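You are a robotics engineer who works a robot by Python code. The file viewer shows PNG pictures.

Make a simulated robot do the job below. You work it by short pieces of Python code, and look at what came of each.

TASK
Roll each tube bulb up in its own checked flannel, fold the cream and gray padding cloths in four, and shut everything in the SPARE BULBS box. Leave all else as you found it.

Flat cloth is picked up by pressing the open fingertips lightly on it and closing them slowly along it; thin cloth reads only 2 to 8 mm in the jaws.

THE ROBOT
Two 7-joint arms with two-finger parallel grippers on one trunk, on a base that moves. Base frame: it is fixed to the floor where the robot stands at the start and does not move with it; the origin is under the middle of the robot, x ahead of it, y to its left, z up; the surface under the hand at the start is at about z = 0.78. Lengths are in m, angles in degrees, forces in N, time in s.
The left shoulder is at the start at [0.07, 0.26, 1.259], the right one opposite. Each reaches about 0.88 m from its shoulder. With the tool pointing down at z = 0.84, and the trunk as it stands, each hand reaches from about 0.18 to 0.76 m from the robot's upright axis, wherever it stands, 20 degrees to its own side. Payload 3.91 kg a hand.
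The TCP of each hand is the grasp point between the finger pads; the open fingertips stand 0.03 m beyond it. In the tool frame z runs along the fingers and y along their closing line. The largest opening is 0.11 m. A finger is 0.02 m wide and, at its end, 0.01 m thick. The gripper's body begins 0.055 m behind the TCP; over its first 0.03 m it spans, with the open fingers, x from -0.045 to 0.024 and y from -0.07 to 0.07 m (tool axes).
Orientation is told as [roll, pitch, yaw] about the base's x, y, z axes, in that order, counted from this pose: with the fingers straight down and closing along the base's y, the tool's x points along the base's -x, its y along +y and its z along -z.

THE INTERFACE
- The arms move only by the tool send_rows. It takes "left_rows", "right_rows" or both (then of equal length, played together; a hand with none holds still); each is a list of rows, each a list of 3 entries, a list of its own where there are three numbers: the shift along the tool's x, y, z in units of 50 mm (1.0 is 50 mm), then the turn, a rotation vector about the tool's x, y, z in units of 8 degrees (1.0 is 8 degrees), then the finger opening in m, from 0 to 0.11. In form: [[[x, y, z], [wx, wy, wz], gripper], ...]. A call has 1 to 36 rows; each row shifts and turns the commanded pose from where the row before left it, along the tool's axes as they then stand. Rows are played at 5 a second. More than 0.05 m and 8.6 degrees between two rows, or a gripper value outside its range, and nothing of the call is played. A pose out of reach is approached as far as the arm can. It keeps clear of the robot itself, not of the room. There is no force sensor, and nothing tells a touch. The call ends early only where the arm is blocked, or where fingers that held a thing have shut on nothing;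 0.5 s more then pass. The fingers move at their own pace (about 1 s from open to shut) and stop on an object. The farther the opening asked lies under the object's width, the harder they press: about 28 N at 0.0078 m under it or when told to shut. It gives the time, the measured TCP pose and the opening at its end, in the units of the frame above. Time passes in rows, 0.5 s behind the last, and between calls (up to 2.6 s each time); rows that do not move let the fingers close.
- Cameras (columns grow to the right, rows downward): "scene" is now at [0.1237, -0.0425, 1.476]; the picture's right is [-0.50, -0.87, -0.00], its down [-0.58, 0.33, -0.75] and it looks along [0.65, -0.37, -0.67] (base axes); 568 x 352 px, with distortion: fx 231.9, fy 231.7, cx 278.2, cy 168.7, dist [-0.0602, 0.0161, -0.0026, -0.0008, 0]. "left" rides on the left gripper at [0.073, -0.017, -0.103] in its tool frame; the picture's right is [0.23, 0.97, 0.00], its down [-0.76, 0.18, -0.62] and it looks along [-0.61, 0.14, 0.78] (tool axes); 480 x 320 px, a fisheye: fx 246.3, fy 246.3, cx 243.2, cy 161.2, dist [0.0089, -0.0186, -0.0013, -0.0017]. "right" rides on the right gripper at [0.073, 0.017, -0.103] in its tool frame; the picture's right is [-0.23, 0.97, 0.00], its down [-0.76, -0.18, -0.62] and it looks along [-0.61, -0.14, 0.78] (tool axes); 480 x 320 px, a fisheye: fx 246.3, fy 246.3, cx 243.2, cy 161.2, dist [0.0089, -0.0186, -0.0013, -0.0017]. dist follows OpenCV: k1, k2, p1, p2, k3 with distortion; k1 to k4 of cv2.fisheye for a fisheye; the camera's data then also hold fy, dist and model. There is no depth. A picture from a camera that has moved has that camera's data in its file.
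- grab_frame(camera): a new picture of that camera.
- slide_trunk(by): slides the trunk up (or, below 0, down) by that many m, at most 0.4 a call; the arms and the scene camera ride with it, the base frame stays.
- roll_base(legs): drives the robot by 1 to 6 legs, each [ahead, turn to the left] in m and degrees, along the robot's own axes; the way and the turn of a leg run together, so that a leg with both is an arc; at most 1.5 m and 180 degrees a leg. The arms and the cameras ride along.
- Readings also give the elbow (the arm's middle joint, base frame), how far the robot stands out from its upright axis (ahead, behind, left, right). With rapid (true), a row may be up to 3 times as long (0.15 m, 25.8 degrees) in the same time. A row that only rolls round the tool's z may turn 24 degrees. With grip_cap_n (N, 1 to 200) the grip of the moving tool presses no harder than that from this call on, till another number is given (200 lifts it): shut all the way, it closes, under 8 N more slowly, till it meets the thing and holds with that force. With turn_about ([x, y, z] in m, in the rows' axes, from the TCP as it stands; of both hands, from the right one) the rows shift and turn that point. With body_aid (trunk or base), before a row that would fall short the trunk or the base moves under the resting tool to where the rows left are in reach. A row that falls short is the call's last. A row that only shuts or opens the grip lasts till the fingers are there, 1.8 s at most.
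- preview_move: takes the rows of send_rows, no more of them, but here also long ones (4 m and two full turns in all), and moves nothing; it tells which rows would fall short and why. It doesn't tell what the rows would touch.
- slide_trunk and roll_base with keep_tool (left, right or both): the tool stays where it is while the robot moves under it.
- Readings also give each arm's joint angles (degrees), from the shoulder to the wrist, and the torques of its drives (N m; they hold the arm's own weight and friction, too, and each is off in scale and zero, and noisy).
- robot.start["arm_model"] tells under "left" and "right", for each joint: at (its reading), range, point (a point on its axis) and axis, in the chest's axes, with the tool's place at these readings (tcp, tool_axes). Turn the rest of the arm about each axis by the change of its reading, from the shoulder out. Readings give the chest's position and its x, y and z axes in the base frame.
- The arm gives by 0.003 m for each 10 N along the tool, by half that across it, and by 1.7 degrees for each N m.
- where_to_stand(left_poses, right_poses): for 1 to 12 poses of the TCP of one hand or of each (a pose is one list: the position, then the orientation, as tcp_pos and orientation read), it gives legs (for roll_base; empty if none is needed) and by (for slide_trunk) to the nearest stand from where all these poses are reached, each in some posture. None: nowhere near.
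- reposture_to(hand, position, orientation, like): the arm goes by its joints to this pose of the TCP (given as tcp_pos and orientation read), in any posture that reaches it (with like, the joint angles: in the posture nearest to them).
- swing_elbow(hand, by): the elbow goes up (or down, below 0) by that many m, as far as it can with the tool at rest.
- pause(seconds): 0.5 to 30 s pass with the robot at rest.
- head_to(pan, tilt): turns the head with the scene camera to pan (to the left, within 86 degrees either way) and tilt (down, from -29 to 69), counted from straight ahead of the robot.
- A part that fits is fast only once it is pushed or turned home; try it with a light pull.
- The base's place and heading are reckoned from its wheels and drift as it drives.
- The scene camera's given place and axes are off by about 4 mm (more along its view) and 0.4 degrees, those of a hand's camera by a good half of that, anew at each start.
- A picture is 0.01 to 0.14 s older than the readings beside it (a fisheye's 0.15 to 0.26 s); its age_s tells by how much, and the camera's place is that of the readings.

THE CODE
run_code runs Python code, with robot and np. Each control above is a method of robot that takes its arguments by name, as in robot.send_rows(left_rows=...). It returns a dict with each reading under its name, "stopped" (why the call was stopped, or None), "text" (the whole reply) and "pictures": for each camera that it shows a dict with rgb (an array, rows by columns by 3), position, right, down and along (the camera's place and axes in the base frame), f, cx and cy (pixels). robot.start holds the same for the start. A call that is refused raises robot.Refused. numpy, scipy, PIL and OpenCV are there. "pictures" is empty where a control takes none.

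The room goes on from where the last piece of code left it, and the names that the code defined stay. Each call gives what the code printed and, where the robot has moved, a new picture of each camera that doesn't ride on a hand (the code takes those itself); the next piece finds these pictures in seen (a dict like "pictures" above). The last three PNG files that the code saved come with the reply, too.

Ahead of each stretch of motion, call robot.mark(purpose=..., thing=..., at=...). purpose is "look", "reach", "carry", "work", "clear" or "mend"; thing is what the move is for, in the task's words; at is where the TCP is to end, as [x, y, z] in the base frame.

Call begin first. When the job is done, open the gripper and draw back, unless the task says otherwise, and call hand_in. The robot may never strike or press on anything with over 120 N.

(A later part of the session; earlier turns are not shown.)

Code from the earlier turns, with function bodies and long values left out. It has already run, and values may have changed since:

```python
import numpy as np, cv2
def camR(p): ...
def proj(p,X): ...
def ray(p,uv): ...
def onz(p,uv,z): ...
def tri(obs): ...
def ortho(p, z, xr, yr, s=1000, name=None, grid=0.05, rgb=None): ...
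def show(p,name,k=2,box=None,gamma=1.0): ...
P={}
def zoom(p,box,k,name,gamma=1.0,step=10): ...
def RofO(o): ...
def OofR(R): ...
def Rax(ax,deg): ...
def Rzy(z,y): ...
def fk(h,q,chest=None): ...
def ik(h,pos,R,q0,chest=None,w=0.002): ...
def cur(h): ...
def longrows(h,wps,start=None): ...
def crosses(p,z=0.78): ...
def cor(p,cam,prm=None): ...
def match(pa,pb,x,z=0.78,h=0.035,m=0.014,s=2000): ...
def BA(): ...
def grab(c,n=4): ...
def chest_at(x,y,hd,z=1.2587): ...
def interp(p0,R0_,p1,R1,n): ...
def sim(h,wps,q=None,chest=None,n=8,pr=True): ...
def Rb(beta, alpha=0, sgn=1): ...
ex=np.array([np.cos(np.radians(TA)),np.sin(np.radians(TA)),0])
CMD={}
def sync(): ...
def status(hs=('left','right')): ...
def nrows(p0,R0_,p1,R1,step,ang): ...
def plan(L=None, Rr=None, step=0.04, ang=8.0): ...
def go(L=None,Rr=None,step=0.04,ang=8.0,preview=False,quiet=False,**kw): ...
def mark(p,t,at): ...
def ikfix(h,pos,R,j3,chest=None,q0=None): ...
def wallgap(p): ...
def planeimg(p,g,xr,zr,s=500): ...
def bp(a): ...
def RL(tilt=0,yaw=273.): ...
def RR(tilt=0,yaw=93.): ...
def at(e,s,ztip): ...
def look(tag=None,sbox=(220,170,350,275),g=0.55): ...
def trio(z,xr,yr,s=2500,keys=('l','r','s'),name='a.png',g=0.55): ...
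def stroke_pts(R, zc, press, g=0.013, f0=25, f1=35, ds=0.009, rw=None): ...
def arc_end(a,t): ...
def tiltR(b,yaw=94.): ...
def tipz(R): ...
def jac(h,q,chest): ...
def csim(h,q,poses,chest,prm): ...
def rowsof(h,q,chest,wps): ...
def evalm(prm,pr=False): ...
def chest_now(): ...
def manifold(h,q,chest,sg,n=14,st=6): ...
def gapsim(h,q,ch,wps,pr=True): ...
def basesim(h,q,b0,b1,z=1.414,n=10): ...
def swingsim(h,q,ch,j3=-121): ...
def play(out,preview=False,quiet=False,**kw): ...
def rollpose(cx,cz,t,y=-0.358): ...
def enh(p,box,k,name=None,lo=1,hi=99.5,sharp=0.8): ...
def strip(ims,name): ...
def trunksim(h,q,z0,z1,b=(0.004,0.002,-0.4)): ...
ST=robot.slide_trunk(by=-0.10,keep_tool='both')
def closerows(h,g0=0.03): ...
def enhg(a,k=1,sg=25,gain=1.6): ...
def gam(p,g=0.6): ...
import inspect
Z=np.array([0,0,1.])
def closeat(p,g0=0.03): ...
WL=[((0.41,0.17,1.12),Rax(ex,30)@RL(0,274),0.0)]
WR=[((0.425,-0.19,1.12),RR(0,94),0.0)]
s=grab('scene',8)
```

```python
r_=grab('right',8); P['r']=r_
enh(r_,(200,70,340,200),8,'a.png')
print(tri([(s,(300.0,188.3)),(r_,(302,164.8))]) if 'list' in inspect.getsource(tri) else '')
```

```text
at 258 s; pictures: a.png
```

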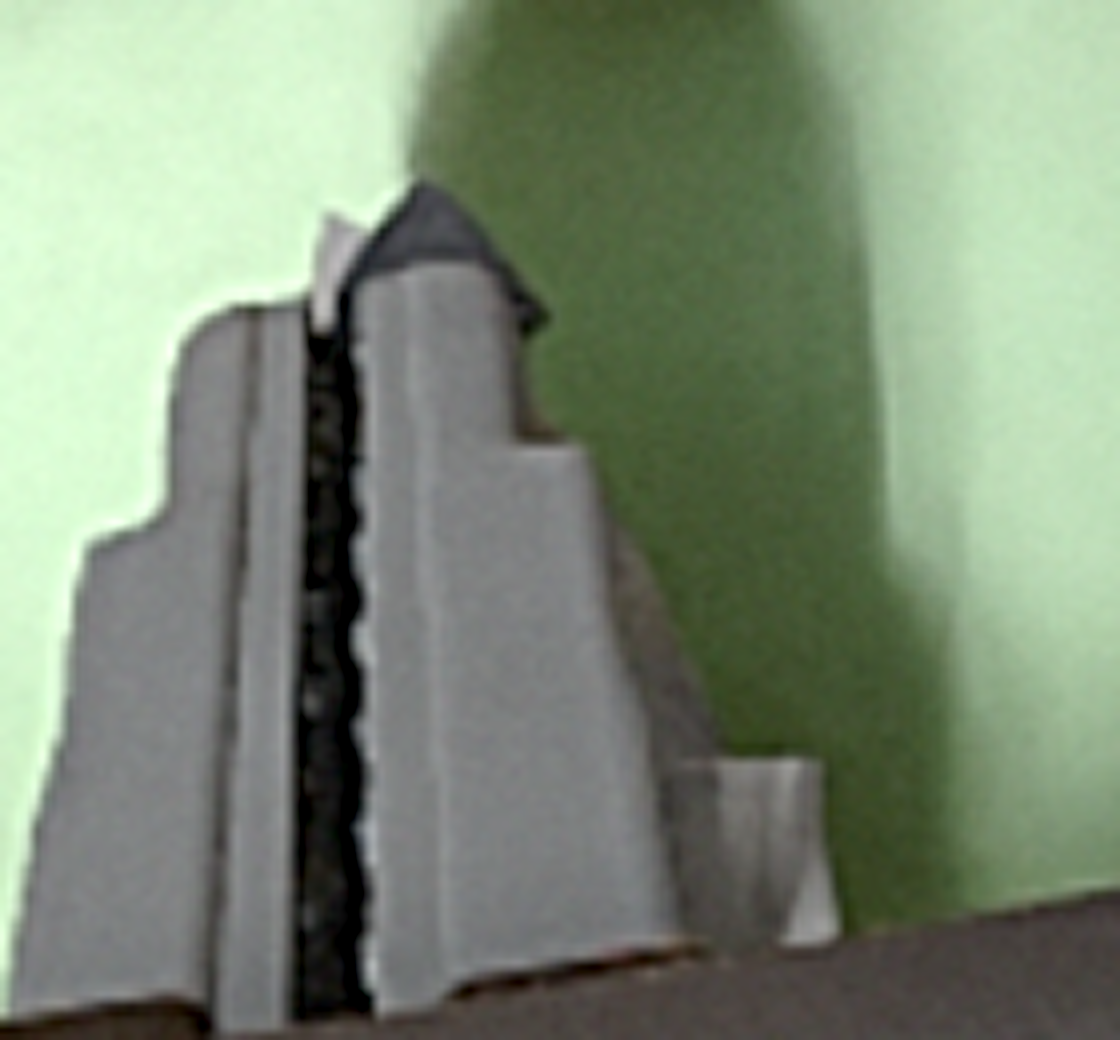

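```python
print(tri([(s,(300.0,188.3)),(r_,(200+820/8-0.5,70+760/8-0.5))]))
print(tri([(s,(300.0,188.3)),(r_,(200+720/8-0.5,70+760/8-0.5))]))
print(tri([(s,(185+590/7,188.3)),(r_,(200+838/8-0.5,70+935/8-0.5))]))
v=ray(r_,(200+332/8-0.5,70+215/8-0.5))[0]
for t in (0.14,0.18,0.22,0.26,0.3,0.34,0.38):
    X=r_['position']+t*v; print(t,X.round(3),((proj(s,X[None])[0]-[185,120])*7).round(0))
print(s['position'])
```

```text
(array([ 0.368, -0.055,  0.981]), [0.0009, 0.0009])
(array([ 0.379, -0.053,  0.97 ]), [0.0051, 0.0051])
(array([0.368, 0.016, 0.962]), [0.0115, 0.0115])
0.14 [ 0.421 -0.208  1.095] [1322.  157.]
0.18 [ 0.424 -0.193  1.058] [1234.  218.]
0.22 [ 0.427 -0.177  1.021] [1156.  271.]
0.26 [ 0.43  -0.161  0.985] [1086.  318.]
0.3 [ 0.433 -0.146  0.948] [1024.  361.]
0.34 [ 0.435 -0.13   0.911] [967. 399.]
0.38 [ 0.438 -0.114  0.875] [916. 434.]
[ 0.128 -0.001  1.495]
at 258 s; pictures: none, as the robot has not moved
```

```python
def tcp_of(tip,R): return np.array(tip,float)-0.03*R[:,2]
RL1=Rax(ex,32)@RL(0,258); RL2=Rax(ex,28)@RL(0,254)
W_L=[(tcp_of((0.43,0.27,1.01),RL1),RL1,0.0),(tcp_of((0.455,0.27,0.93),RL1),RL1,0.0),(tcp_of((0.50,0.25,0.865),RL2),RL2,0.0),(tcp_of((0.545,0.225,0.825),RL2),RL2,0.0)]
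W_R=[((0.32,-0.07,1.04),RR(0,84),0.0),((0.31,-0.06,0.96),RR(0,80),0.0),((0.355,-0.08,0.895),RR(0,80),0.0),((0.40,-0.10,0.855),RR(0,80),0.0)]
q=ST['left_joint angles']; ch=chest_now()
for i in range(1,5): gapsim('left',q,ch,[(w[0],w[1],0.035) for w in W_L[:i]])
go(W_L,W_R,preview=True)
for a,b in zip(W_L,W_R): print(np.linalg.norm(a[0]+0.03*a[1][:,2]-(np.array(b[0])-0.03*Z)))
```

```text
-> [ 113.    4. -139.  119.  -70.   11.   90.] elbow [0.432 0.266 1.443] gap min 0.122 end 0.122
  -> [ 101.    4. -141.  106.  -71.    5.   84.] elbow [0.451 0.262 1.363] gap min 0.124 end 0.128
  -> [  92.    3. -139.   88.  -69.    3.   68.] elbow [0.454 0.258 1.301] gap min 0.124 end 0.131
  -> [  83.   -3. -139.   65.  -70.    7.   56.] elbow [0.446 0.219 1.248] gap min 0.124 end 0.170
13 rows: every row is in reach
0.35735136770411274
0.3604511062543712
0.36045110625437116
0.3558791929854849
at 258 s; pictures: scene
```

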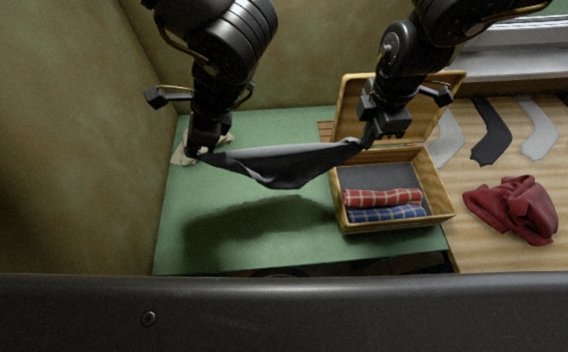

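```python
mark('work','lay the gray padding cloth down to get at its next corner',W_L[-1][0])
go(W_L,W_R,step=0.03)
look('g6',sbox=(190,140,350,275))
show(P['l'],'a.png',gamma=0.55,k=2.5); show(P['r'],'b.png',gamma=0.55,k=2.5)
```

```text
left pos [0.5452, 0.2115, 0.8524] ori [-10.3, 26.5, -108.1] w 0.0024 dev(mm) [-0.8  0.5  0.9] elbow [0.446, 0.217, 1.25] 
   q [83.6, -3.1, -140.0, 65.4, -69.4, 7.0, 57.0] tq [24.19, -0.53, 4.07, -2.4, -0.93, -0.3, 0.08]
right pos [0.3992, -0.1002, 0.8546] ori [0.0, 0.1, 80.1] w 0.0024 dev(mm) [-0.8 -0.2 -0.4] elbow [0.441, -0.294, 1.246] 
   q [82.0, 8.6, -123.8, 105.7, -57.9, -16.6, 104.1] tq [27.53, 0.35, 5.86, 2.34, -0.27, 0.0, 0.06]
t 262.0 stopped None base [0.0043, 0.0021, -0.4] chest z 1.3155
gap now 0.172 (predicted end 0.168, min 0.124)
at 262 s; pictures: scene, c.png, a.png, b.png
```

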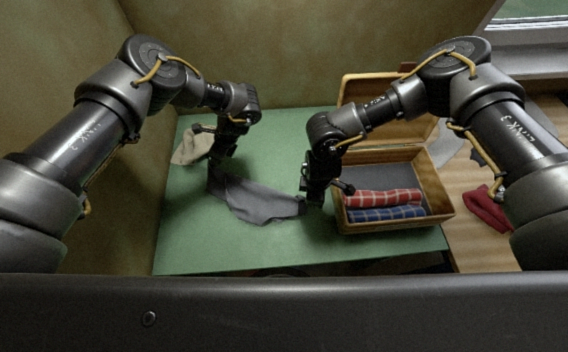

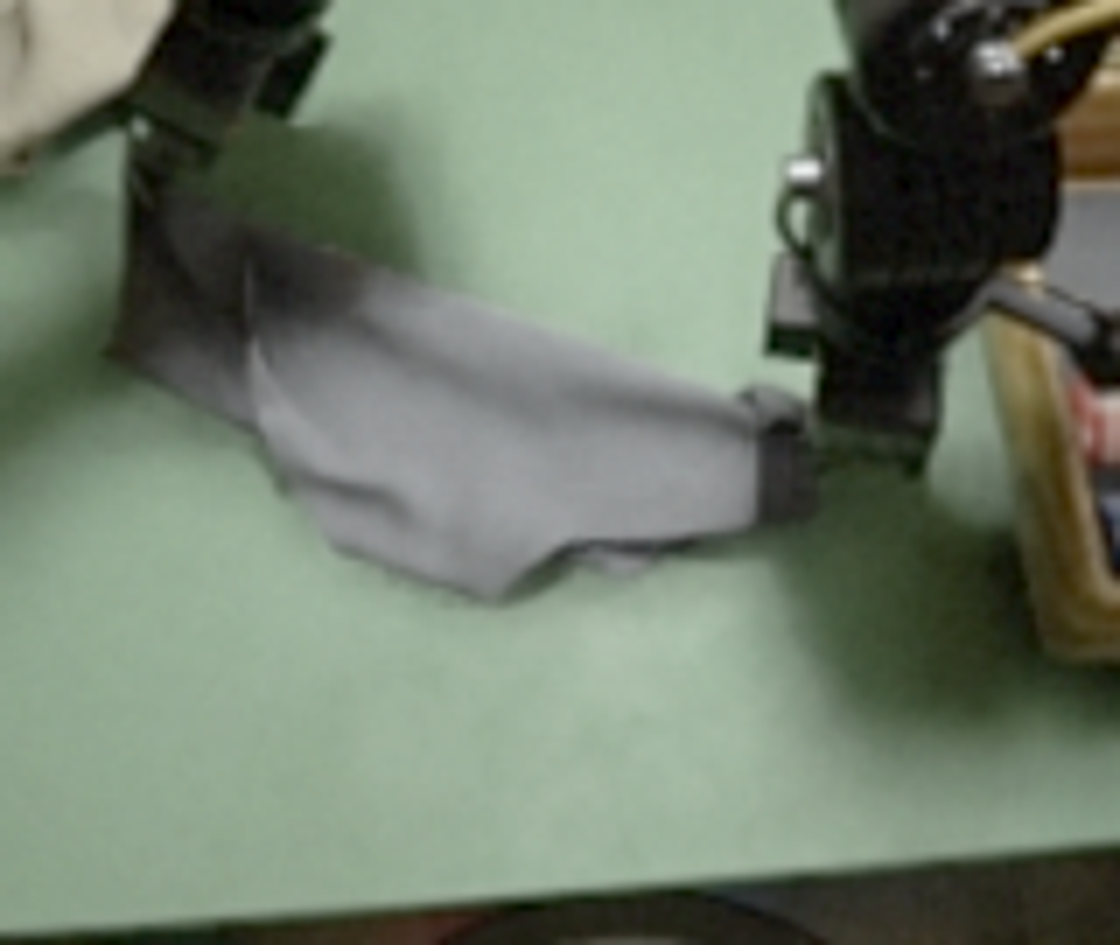

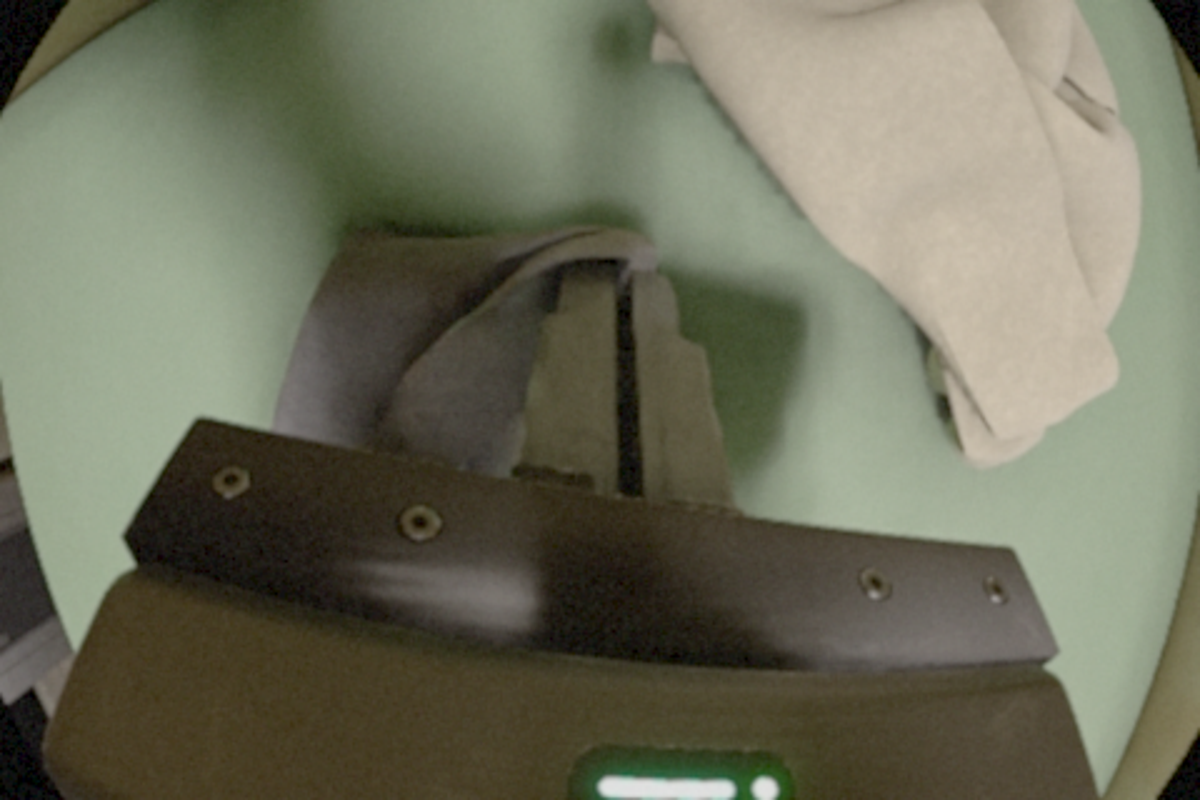

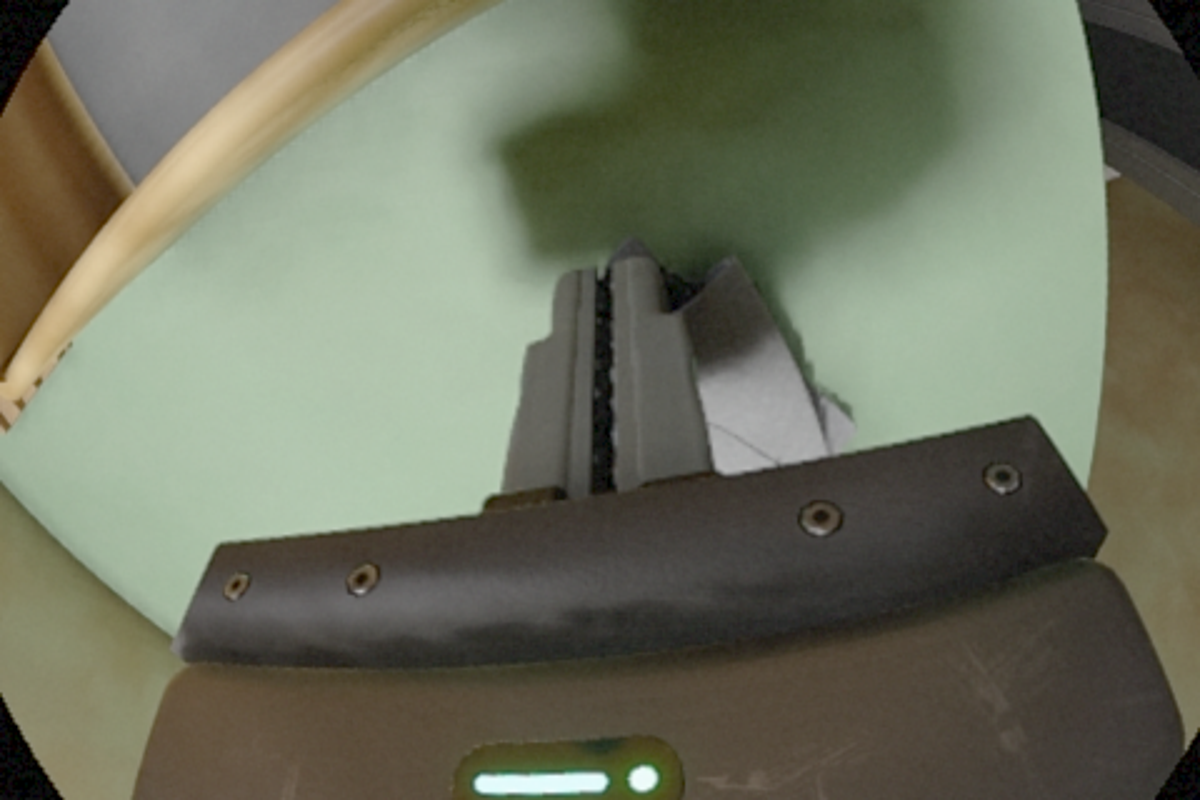

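```python
s=grab('scene',10); P['s']=s
ortho(s,0.785,(0.28,0.62),(-0.14,0.30),s=2800,name='a.png',grid=0.02,rgb=gam(s))
enh(s,(198,155,318,235),11,'b.png',lo=1,hi=80)
r_=grab('right',8); P['r']=r_
enh(r_,(230,80,370,200),8,'c.png')
```

```text
at 262 s; pictures: a.png, b.png, c.png
```

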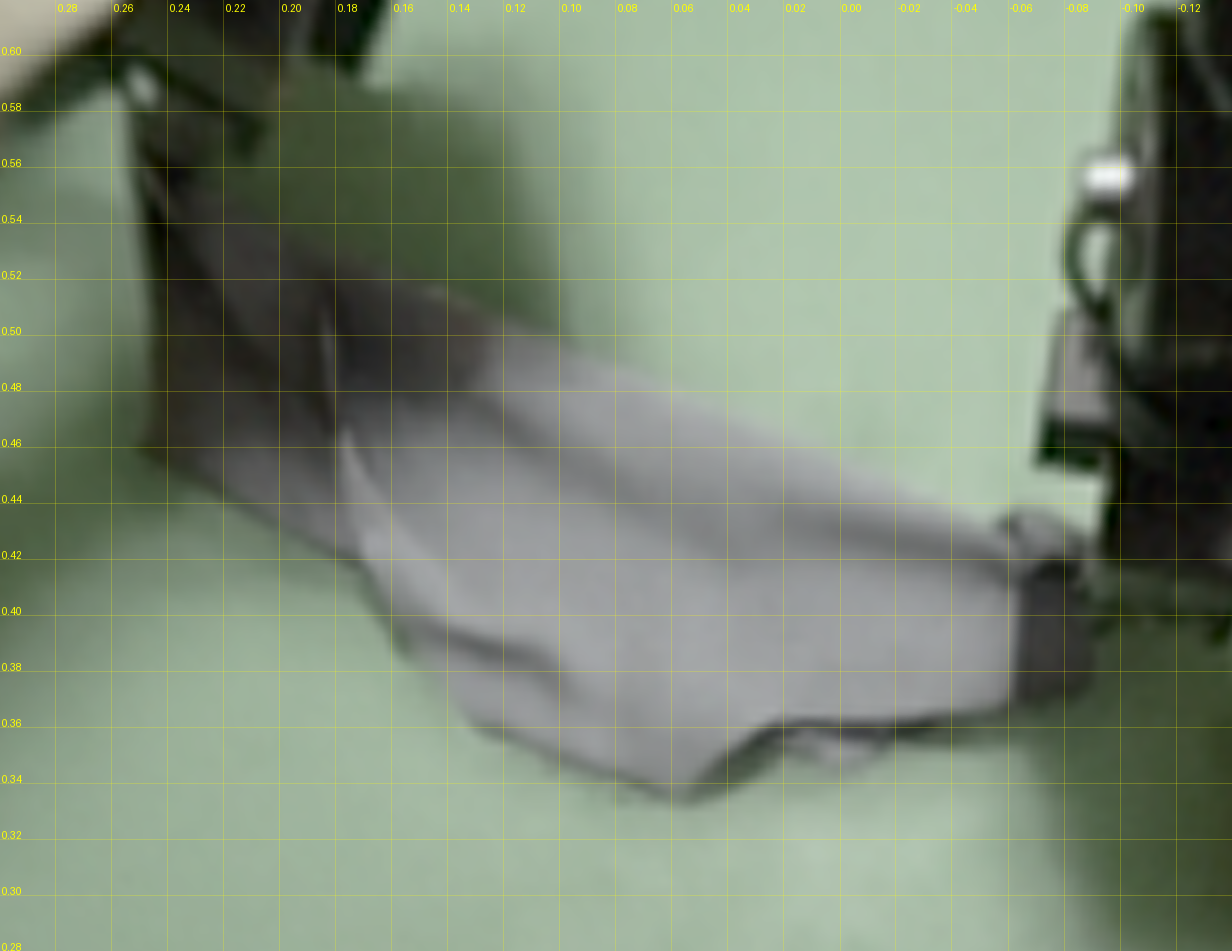

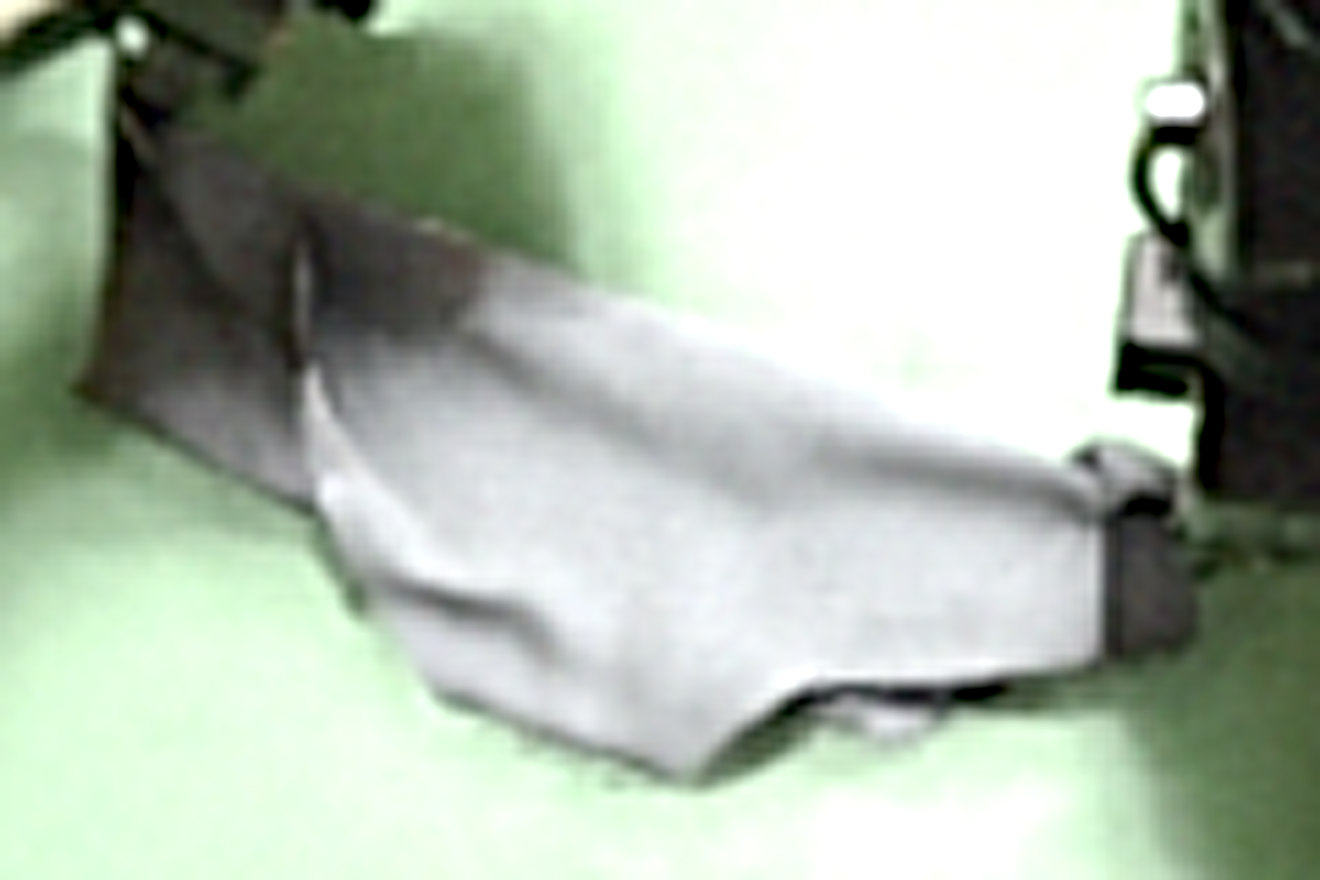

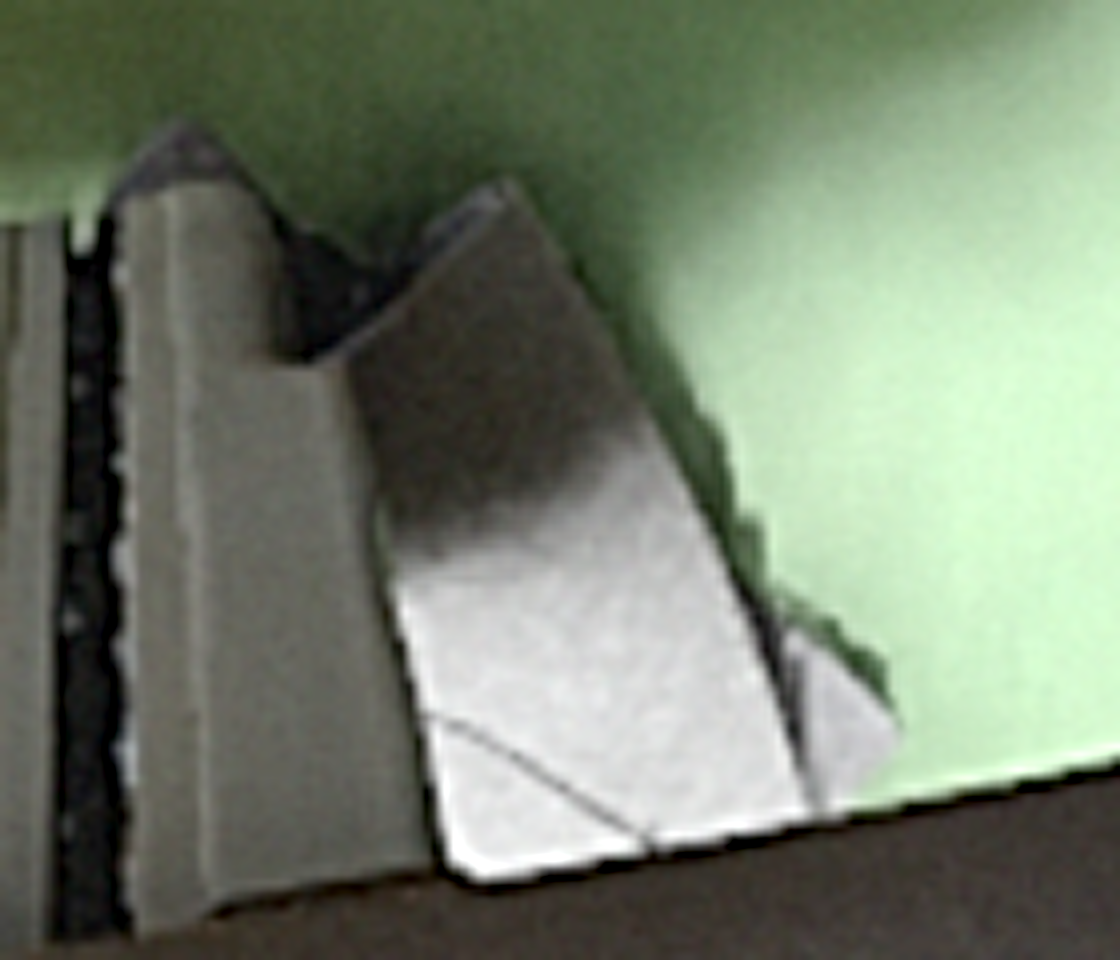

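```python
Rh=tiltR(40,94)
WR=[((0.41,-0.10,0.90),None,0.0),((0.44,-0.07,1.08),tiltR(20,90),0.0),((0.47,-0.03,1.28),Rh,0.0)]
RLh=Rax(ex,15)@RL(0,270)
WL=[((0.54,0.205,0.885),None,0.035),((0.50,0.19,0.96),Rax(ex,22)@RL(0,262),0.04),((0.46,0.16,1.02),RLh,0.04)]
go(WL,WR,preview=True)
gapsim('left',ST['left_joint angles'],chest_now(),[(w[0],w[1] if w[1] is not None else CMD['left'][1],0.035) for w in WL])
gapsim('right',ST['right_joint angles'],chest_now(),[(w[0],w[1] if w[1] is not None else CMD['right'][1],0.035) for w in WR])
```

```text
13 rows: every row is in reach
  -> [ 107.    8. -125.  110.  -69.    9.   98.] elbow [0.441 0.285 1.411] gap min 0.098 end 0.103
  -> [115.  30. -93. 111. -47.  27.  95.] elbow [ 0.38  -0.424  1.459] gap min 0.686 end 0.808
at 262 s; pictures: scene
```

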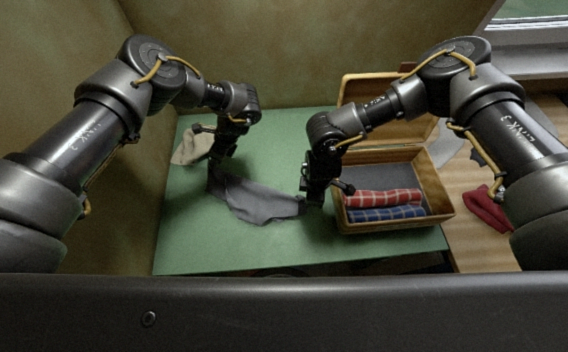

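```python
p0=CMD['left'][0]
WL=[(p0+[0,0,0.001],None,0.035,1),(p0+[0,0,0.003],None,0.035,2),((0.53,0.195,0.90),None,0.035),((0.47,0.17,0.95),Rax(ex,22)@RL(0,264),0.035),((0.40,0.15,0.97),Rax(ex,15)@RL(0,274),0.035)]
pr=CMD['right'][0]
WR=[(pr+[0,0,0.001],None,0.0,1),(pr+[0,0,0.003],None,0.0,2),((0.41,-0.095,0.91),None,0.0),((0.45,-0.07,1.10),RR(0,88),0.0),((0.48,-0.05,1.28),RR(0,94),0.0)]
go(WL,WR,preview=True)
gapsim('left',ST['left_joint angles'],chest_now(),[(w[0],w[1] if w[1] is not None else CMD['left'][1],0.035) for w in WL])
gapsim('right',ST['right_joint angles'],chest_now(),[(w[0],w[1] if w[1] is not None else CMD['right'][1],0.035) for w in WR])
```

```text
15 rows: every row is in reach
  -> [ 100.    5. -126.  118.  -68.   -0.  113.] elbow [0.45  0.265 1.366] gap min 0.119 end 0.124
  -> [ 137.    4. -116.   97.  -62.   44.   89.] elbow [ 0.339 -0.262  1.583] gap min 0.643 end 0.643
at 262 s; pictures: scene
```

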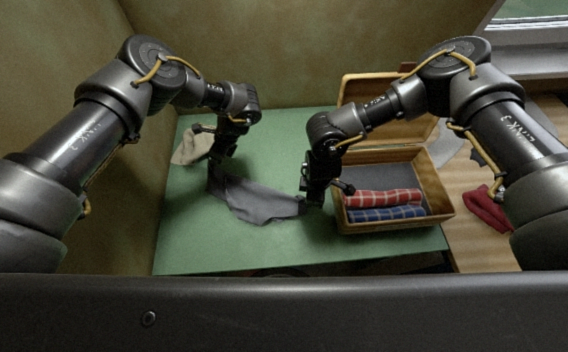

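```python
mark('work','hang the gray padding cloth from one corner to untwist it',(0.48,-0.05,1.28))
go(WL,WR,step=0.04)
look('g7')
s=grab('scene',8); P['s']=s
zoom(s,(220,50,370,240),5,'c.png',0.55,step=0)
show(P['l'],'a.png',gamma=0.55,k=2.5); show(P['r'],'b.png',gamma=0.55,k=2.5)
```

```text
left pos [0.3998, 0.1495, 0.9698] ori [0.2, 15.2, -85.5] w 0.0355 dev(mm) [-0.2 -0.5 -0.2] elbow [0.451, 0.266, 1.362] 
   q [99.9, 5.1, -124.6, 118.6, -69.6, -0.5, 114.2] tq [19.91, 0.59, 5.92, -0.44, -0.55, 0.23, 0.0]
right pos [0.4792, -0.0505, 1.2795] ori [0.0, 0.0, 93.9] w 0.0022 dev(mm) [-0.8 -0.5 -0.5] elbow [0.35, -0.268, 1.571] 
   q [134.2, 5.3, -110.8, 96.7, -68.3, 41.7, 86.9] tq [24.84, 3.2, 4.53, -4.61, -0.16, 0.19, -0.13]
t 265.8 stopped None base [0.0042, 0.0021, -0.4] chest z 1.3143
gap now 0.123 (predicted end 0.128, min 0.124)
at 269 s; pictures: scene, c.png, a.png, b.png
```

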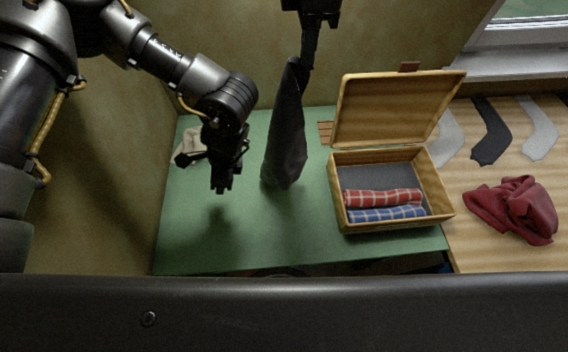

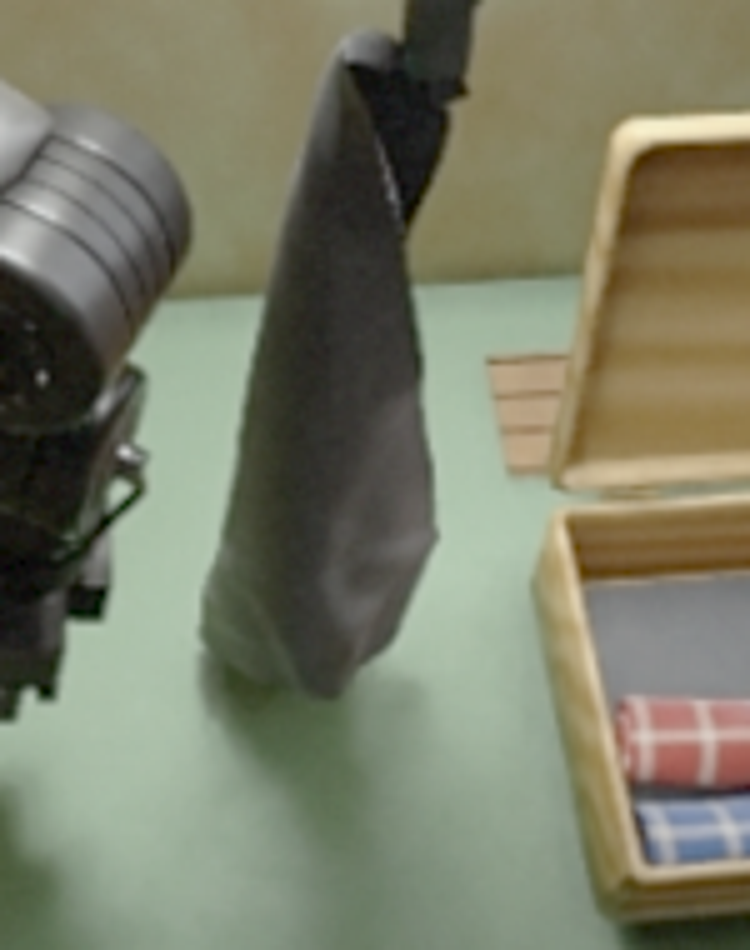

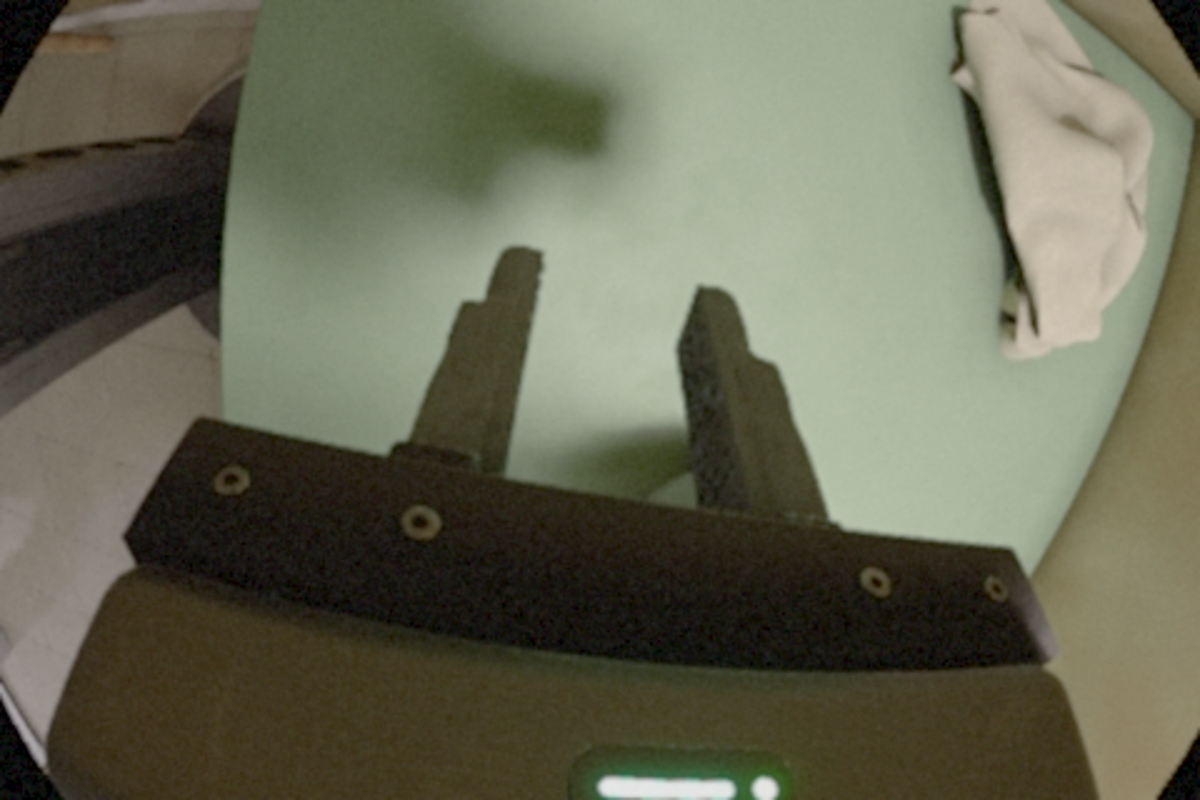

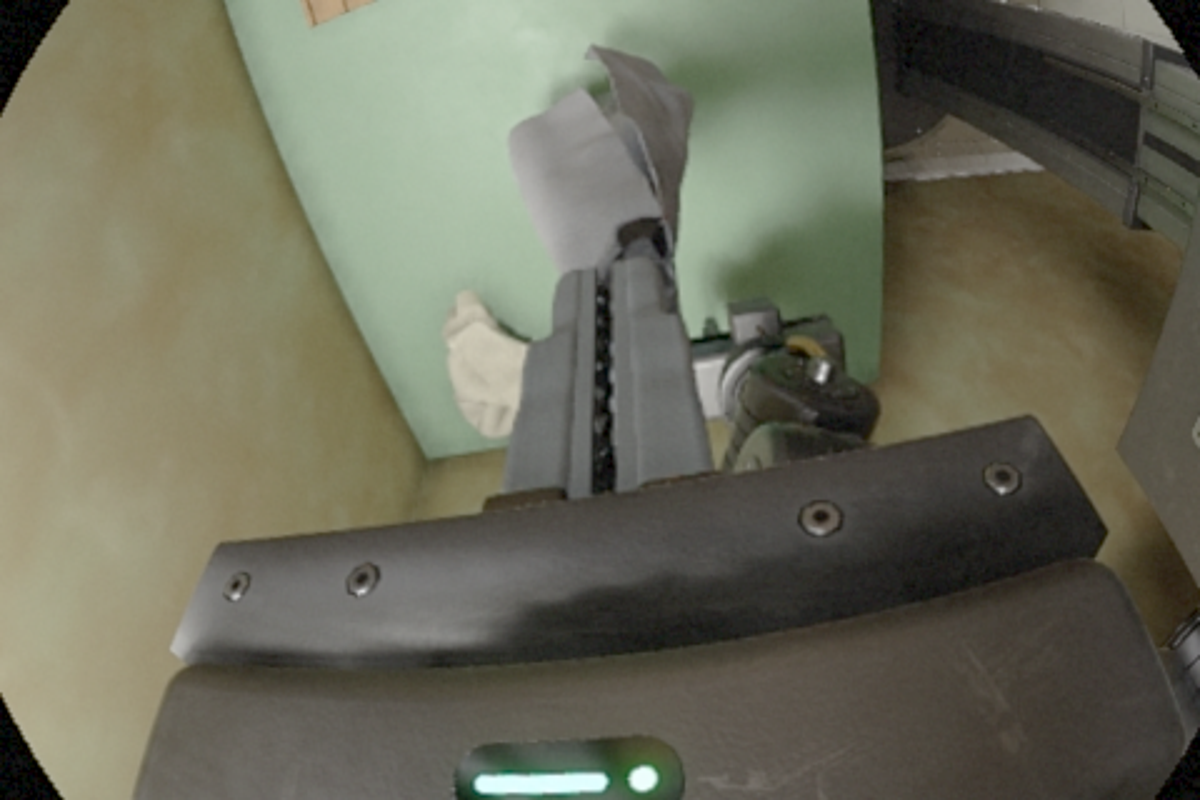

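```python
r_=grab('right',8); P['r']=r_
enh(r_,(190,5,290,115),10,'a.png')
enh(s,(250,50,320,200),8,'b.png',lo=0.5,hi=55)
print(tri([(s,(307.0,157.0)),(r_,(235.5,17.5))]))
print(tri([(s,(220+335/5-.5,50+698/5-.5)),(r_,(692/2.5-.5,100/2.5-.5))]))
print(tri([(s,(220+390/5-.5,50+645/5-.5)),(r_,(655/2.5-.5,67/2.5-.5))]))
```

```text
(array([ 0.485, -0.085,  0.941]), [0.0006, 0.0006])
(array([ 0.414, -0.024,  0.881]), [0.0008, 0.0008])
(array([ 0.44 , -0.057,  0.896]), [0.0006, 0.0006])
at 269 s; pictures: a.png, b.png
```

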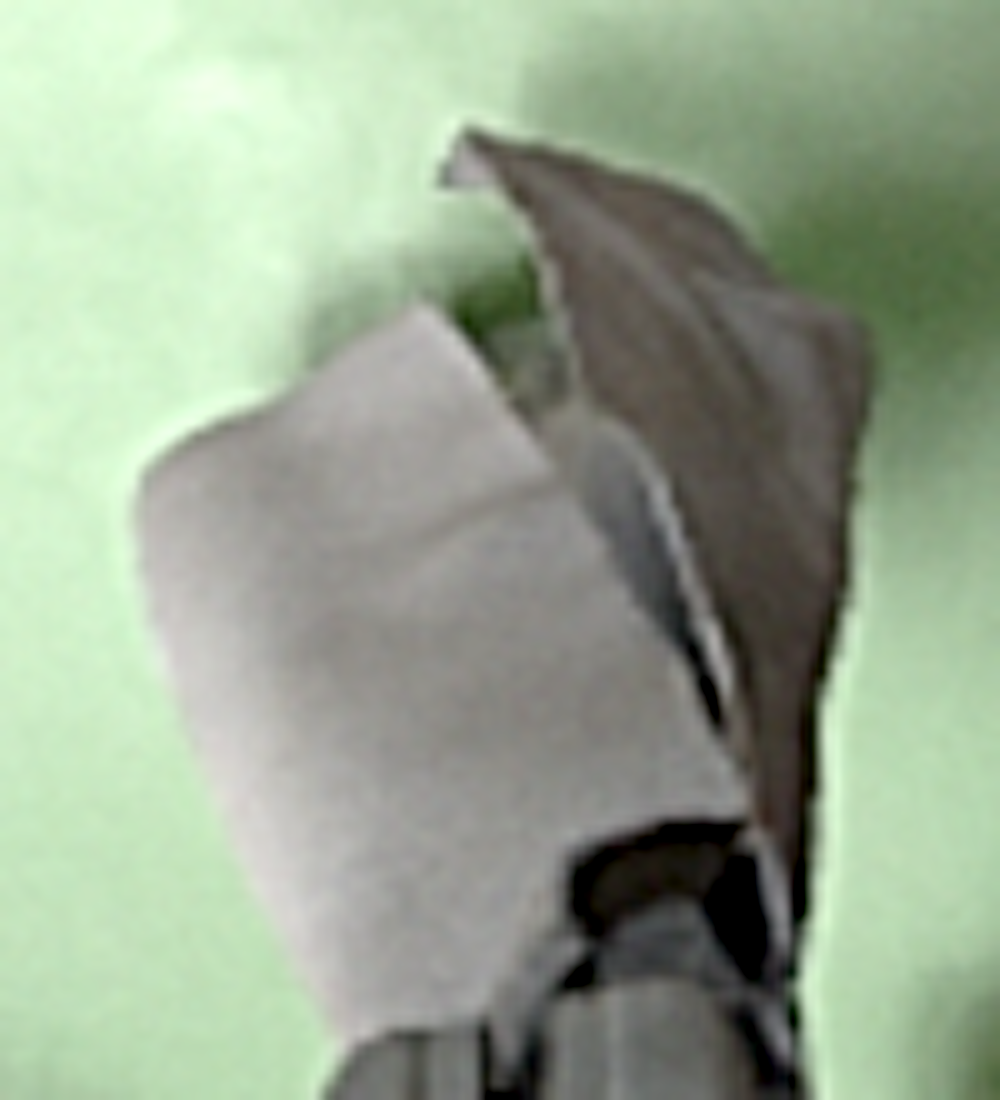

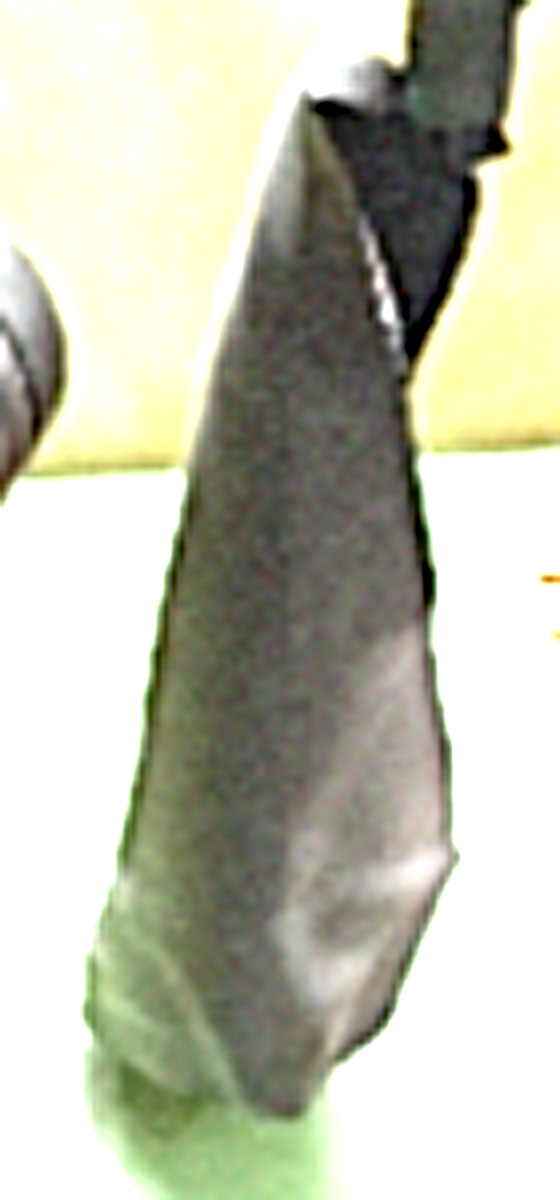

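```python
def Rair(az,pitch):
    # fingers point to azimuth az, pitch deg below the horizontal; camera underneath
    a=np.radians(az); p=np.radians(pitch)
    z=np.array([np.cos(a)*np.cos(p),np.sin(a)*np.cos(p),-np.sin(p)])
    x=np.array([-np.cos(a)*np.sin(p),-np.sin(a)*np.sin(p),-np.cos(p)])
    return np.c_[x,np.cross(z,x),z]
print(Rair(-86,90).round(2)); print(RL(0,274).round(2))
q=ST['left_joint angles']; ch=chest_now()
for az,pt,D in [(-30,50,(0.50,-0.02,0.97)),(-45,50,(0.50,-0.02,0.97)),(-60,50,(0.50,-0.04,0.97)),(-45,40,(0.52,-0.04,0.97)),(-60,60,(0.50,-0.02,0.97))]:
    R=Rair(az,pt); D=np.array(D); a=np.radians(az); hd=np.array([np.cos(a),np.sin(a),0])
    print(az,pt); gapsim('left',q,ch,[(D-0.09*hd,R,0.035)]); gapsim('left',q,ch,[(D-0.09*hd,R,0.035),(D,R,0.02)])
```

```text
[[-0.07  1.    0.  ]
 [ 1.    0.07 -0.  ]
 [-0.    0.   -1.  ]]
[[-0.07  1.    0.  ]
 [ 1.    0.07  0.  ]
 [ 0.    0.   -1.  ]]
-30 50
  -> [  85.    4. -117.  128.  -75.  -60.  171.] elbow [0.453 0.252 1.272] gap min 0.092 end 0.137
  -> [  84.    8. -110.  111.  -55.  -51.  153.] elbow [0.451 0.28  1.261] gap min 0.092 end 0.110
-45 50
  -> [  83.   23. -115.  128.  -37.  -52.  126.] elbow [0.431 0.381 1.257] gap min 0.006 end 0.006
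  -> [  84.   15. -112.  111.  -37.  -42.  125.] elbow [0.446 0.324 1.263] gap min 0.006 end 0.064
-60 50
  -> [  82.   28. -113.  122.  -28.  -35.  101.] elbow [0.418 0.413 1.255] gap min -0.027 end -0.027
  -> [  83.   16. -110.  107.  -31.  -30.  106.] elbow [0.443 0.334 1.257] gap min -0.026 end 0.055
-45 40
  -> [  72.   29. -111.  124.  -12.  -56.   95.] elbow [0.402 0.414 1.196] gap min -0.029 end -0.029
  -> [  75.   18. -108.  109.  -21.  -47.  104.] elbow [0.43  0.347 1.21 ] gap min -0.029 end 0.041
-60 60
  -> [  89.   25. -116.  121.  -39.  -28.  113.] elbow [0.432 0.39  1.294] gap min -0.003 end -0.003
  -> [  89.   13. -113.  105.  -41.  -22.  115.] elbow [0.451 0.313 1.293] gap min -0.003 end 0.076
at 269 s; pictures: none, as the robot has not moved
```

```python
for az,pt,D in [(-30,55,(0.50,-0.04,0.98)),(-35,55,(0.50,-0.04,0.98)),(-40,55,(0.50,-0.04,0.98)),(-35,60,(0.50,-0.04,0.98)),(-35,50,(0.51,-0.04,0.98)),(-25,55,(0.51,-0.04,0.98))]:
    R=Rair(az,pt); D=np.array(D); a=np.radians(az); hd=np.array([np.cos(a),np.sin(a),0])
    print(az,pt); gapsim('left',q,ch,[(D-0.08*hd,R,0.035)]); gapsim('left',q,ch,[(D-0.08*hd,R,0.035),(D,R,0.02)])
qr=ST['right_joint angles']
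gapsim('right',qr,ch,[((0.49,-0.07,1.32),RR(0,94-85),0.02),((0.50,-0.08,1.32),RR(0,94-172),0.02)])
```

```text
-30 55
  -> [  88.    2. -112.  124.  -73.  -49.  171.] elbow [0.454 0.24  1.289] gap min 0.108 end 0.149
  -> [  87.    3. -109.  107.  -60.  -42.  159.] elbow [0.454 0.247 1.286] gap min 0.108 end 0.143
-35 55
  -> [  92.    4. -118.  124.  -58.  -48.  168.] elbow [0.455 0.26  1.312] gap min 0.099 end 0.130
  -> [  89.    4. -112.  108.  -53.  -39.  151.] elbow [0.455 0.256 1.297] gap min 0.099 end 0.133
-40 55
  -> [  91.   10. -117.  124.  -52.  -47.  154.] elbow [0.453 0.294 1.304] gap min 0.086 end 0.096
  -> [  90.    6. -114.  108.  -47.  -37.  143.] elbow [0.455 0.268 1.3  ] gap min 0.086 end 0.121
-35 60
  -> [  94.    4. -118.  122.  -59.  -41.  168.] elbow [0.455 0.255 1.324] gap min 0.106 end 0.135
  -> [  91.    3. -112.  105.  -55.  -32.  153.] elbow [0.455 0.246 1.308] gap min 0.106 end 0.143
-35 50
  -> [  89.    7. -117.  124.  -56.  -55.  162.] elbow [0.454 0.279 1.293] gap min 0.088 end 0.111
  -> [  88.    6. -113.  108.  -47.  -45.  146.] elbow [0.454 0.27  1.286] gap min 0.088 end 0.119
-25 55
  -> [  83.    1. -106.  121.  -83.  -49.  171.] elbow [0.45  0.231 1.262] gap min 0.113 end 0.158
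  -> [  84.    2. -104.  104.  -67.  -43.  162.] elbow [0.452 0.243 1.267] gap min 0.113 end 0.146
  -> [125.   6. -86.  90. -83.  25. 171.] elbow [ 0.378 -0.272  1.537] gap min 0.650 end 0.656
at 269 s; pictures: none, as the robot has not moved
```

```python
Dp=np.array([0.493,-0.028,1.0]); az,pt=-35,55
R=Rair(az,pt); a=np.radians(az); hd=np.array([np.cos(a),np.sin(a),0])
S=Dp-0.085*hd+[0,0,0.015]
pr=np.array([0.50,-0.06,1.34])
pl0=CMD['left'][0]; Rl0=CMD['left'][1]
from scipy.spatial.transform import Rotation as Rot, Slerp
sl=Slerp([0,1],Rot.from_matrix([Rl0,R]))
def lp(f): return (pl0+(S-pl0)*f+np.array([-0.02,0,0])*np.sin(np.pi*f),sl(f).as_matrix(),0.035)
WL=[lp(0.15)+(3,),lp(0.55)+(5,),lp(1.0)+(5,)]
WR=[(pr,RR(0,94+22),0.0,3),(pr,RR(0,94+103),0.0,5),(pr,RR(0,94+184),0.0,5)]
gapsim('left',q,ch,[(w[0],w[1],0.02) for w in WL])
gapsim('right',qr,ch,[(w[0],w[1],0.02) for w in WR])
go(WL,WR,ang=24,preview=True)
print(S, np.degrees(np.linalg.norm(Rot.from_matrix(Rl0.T@R).as_rotvec())))
```

```text
-> [ 100.    3. -120.  131.  -60.  -46.  171.] elbow [0.452 0.251 1.363] gap min 0.101 end 0.138
  -> [ 148.   -1. -131.   90.  -49.   58.  -98.] elbow [ 0.288 -0.235  1.625] gap min 0.608 end 0.612
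13 rows: left hand would fall short: row 13 (row 13: joint 5, 7 at its end (1 is at the shoulder); short by 0.007 m and 3.0 degrees; the last pose is in reach with the trunk moved by 0.05 m; with body_aid the robot looks for a place from which the rows are in reach)
[0.423 0.021 1.015] 70.23753975097118
at 269 s; pictures: scene
```

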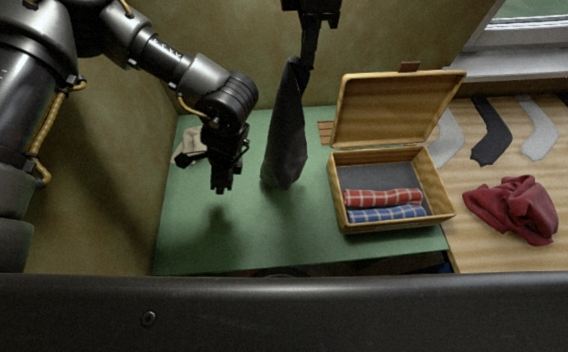

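```python
Dp=np.array([0.513,-0.033,0.985]); az,pt=-42,57
R=Rair(az,pt); a=np.radians(az); hd=np.array([np.cos(a),np.sin(a),0])
S=Dp-0.085*hd+[0,0,0.01]
pr=np.array([0.52,-0.065,1.325])
sl=Slerp([0,1],Rot.from_matrix([Rl0,R]))
def lp(f): return (pl0+(S-pl0)*f+np.array([-0.01,-0.015,0])*np.sin(np.pi*f),sl(f).as_matrix(),0.035)
WL=[lp(0.15)+(3,),lp(0.55)+(5,),lp(1.0)+(5,)]
WR=[(pr,RR(0,94+22),0.0,3),(pr,RR(0,94+100),0.0,5),(pr,RR(0,94+178),0.0,5)]
gapsim('left',q,ch,[(w[0],w[1],0.02) for w in WL])
gapsim('right',qr,ch,[(w[0],w[1],0.02) for w in WR])
go(WL,WR,ang=24,preview=True)
print(S, np.degrees(np.linalg.norm(Rot.from_matrix(Rl0.T@R).as_rotvec())))
```

```text
-> [  94.   13. -117.  124.  -50.  -41.  150.] elbow [0.451 0.314 1.325] gap min 0.075 end 0.075
  -> [ 146.   -1. -133.   87.  -48.   57.  -94.] elbow [ 0.302 -0.231  1.614] gap min 0.605 end 0.609
13 rows: every row is in reach
[0.45  0.024 0.995] 64.23138809123274
at 269 s; pictures: scene
```

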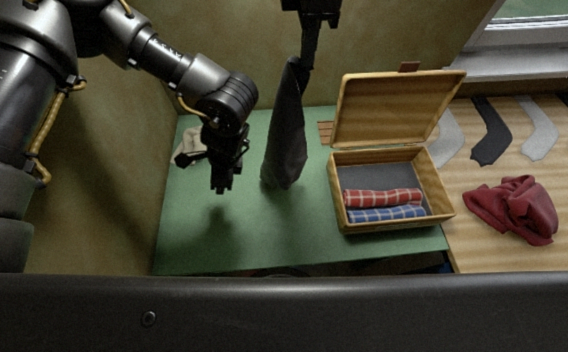

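```python
az,pt=-39,60
R=Rair(az,pt); a=np.radians(az); hd=np.array([np.cos(a),np.sin(a),0])
S=Dp-0.085*hd+[0,0,0.01]
sl=Slerp([0,1],Rot.from_matrix([Rl0,R]))
WL=[lp(0.15)+(3,),lp(0.55)+(5,),lp(1.0)+(5,)]
WR=[(pr,RR(0,94+22),0.0,3),(pr,RR(0,94+102),0.0,5),(pr,RR(0,94+180),0.0,5)]
gapsim('left',q,ch,[(w[0],w[1],0.02) for w in WL])
go(WL,WR,ang=24,preview=True)
mark('reach','the next corner of the hanging gray padding cloth',Dp)
go(WL,WR,ang=24)
```

```text
-> [  95.    9. -117.  123.  -54.  -38.  158.] elbow [0.453 0.291 1.336] gap min 0.098 end 0.098
13 rows: every row is in reach
left pos [0.4461, 0.0207, 0.9953] ori [0.1, -30.1, -38.8] w 0.0355 dev(mm) [-0.8  0.2  0.3] elbow [0.452, 0.294, 1.327] 
   q [93.8, 9.9, -114.7, 123.5, -56.8, -38.2, 158.0] tq [20.32, 0.59, 7.61, 0.64, 0.24, -0.52, 0.04]
right pos [0.5188, -0.0661, 1.3249] ori [0.0, -0.3, -86.0] w 0.0019 dev(mm) [-1.2 -1.1 -0.1] elbow [0.305, -0.233, 1.612] 
   q [144.8, -0.8, -131.3, 87.0, -51.4, 56.7, -97.6] tq [25.17, 4.2, 2.53, -5.77, -0.16, 0.12, -0.08]
t 273.0 stopped None base [0.0043, 0.0021, -0.4] chest z 1.3148
gap now 0.095 (predicted end 0.099, min 0.099)
at 274 s; pictures: scene
```

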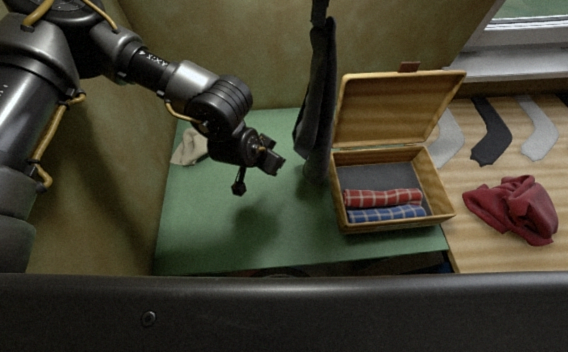

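```python
look('g8')
s=grab('scene',8); P['s']=s
zoom(s,(220,20,370,220),5,'c.png',0.55,step=0)
show(P['l'],'a.png',gamma=0.55,k=2.5); show(P['r'],'b.png',gamma=0.55,k=2.5)
```

```text
at 277 s; pictures: c.png, a.png, b.png
```

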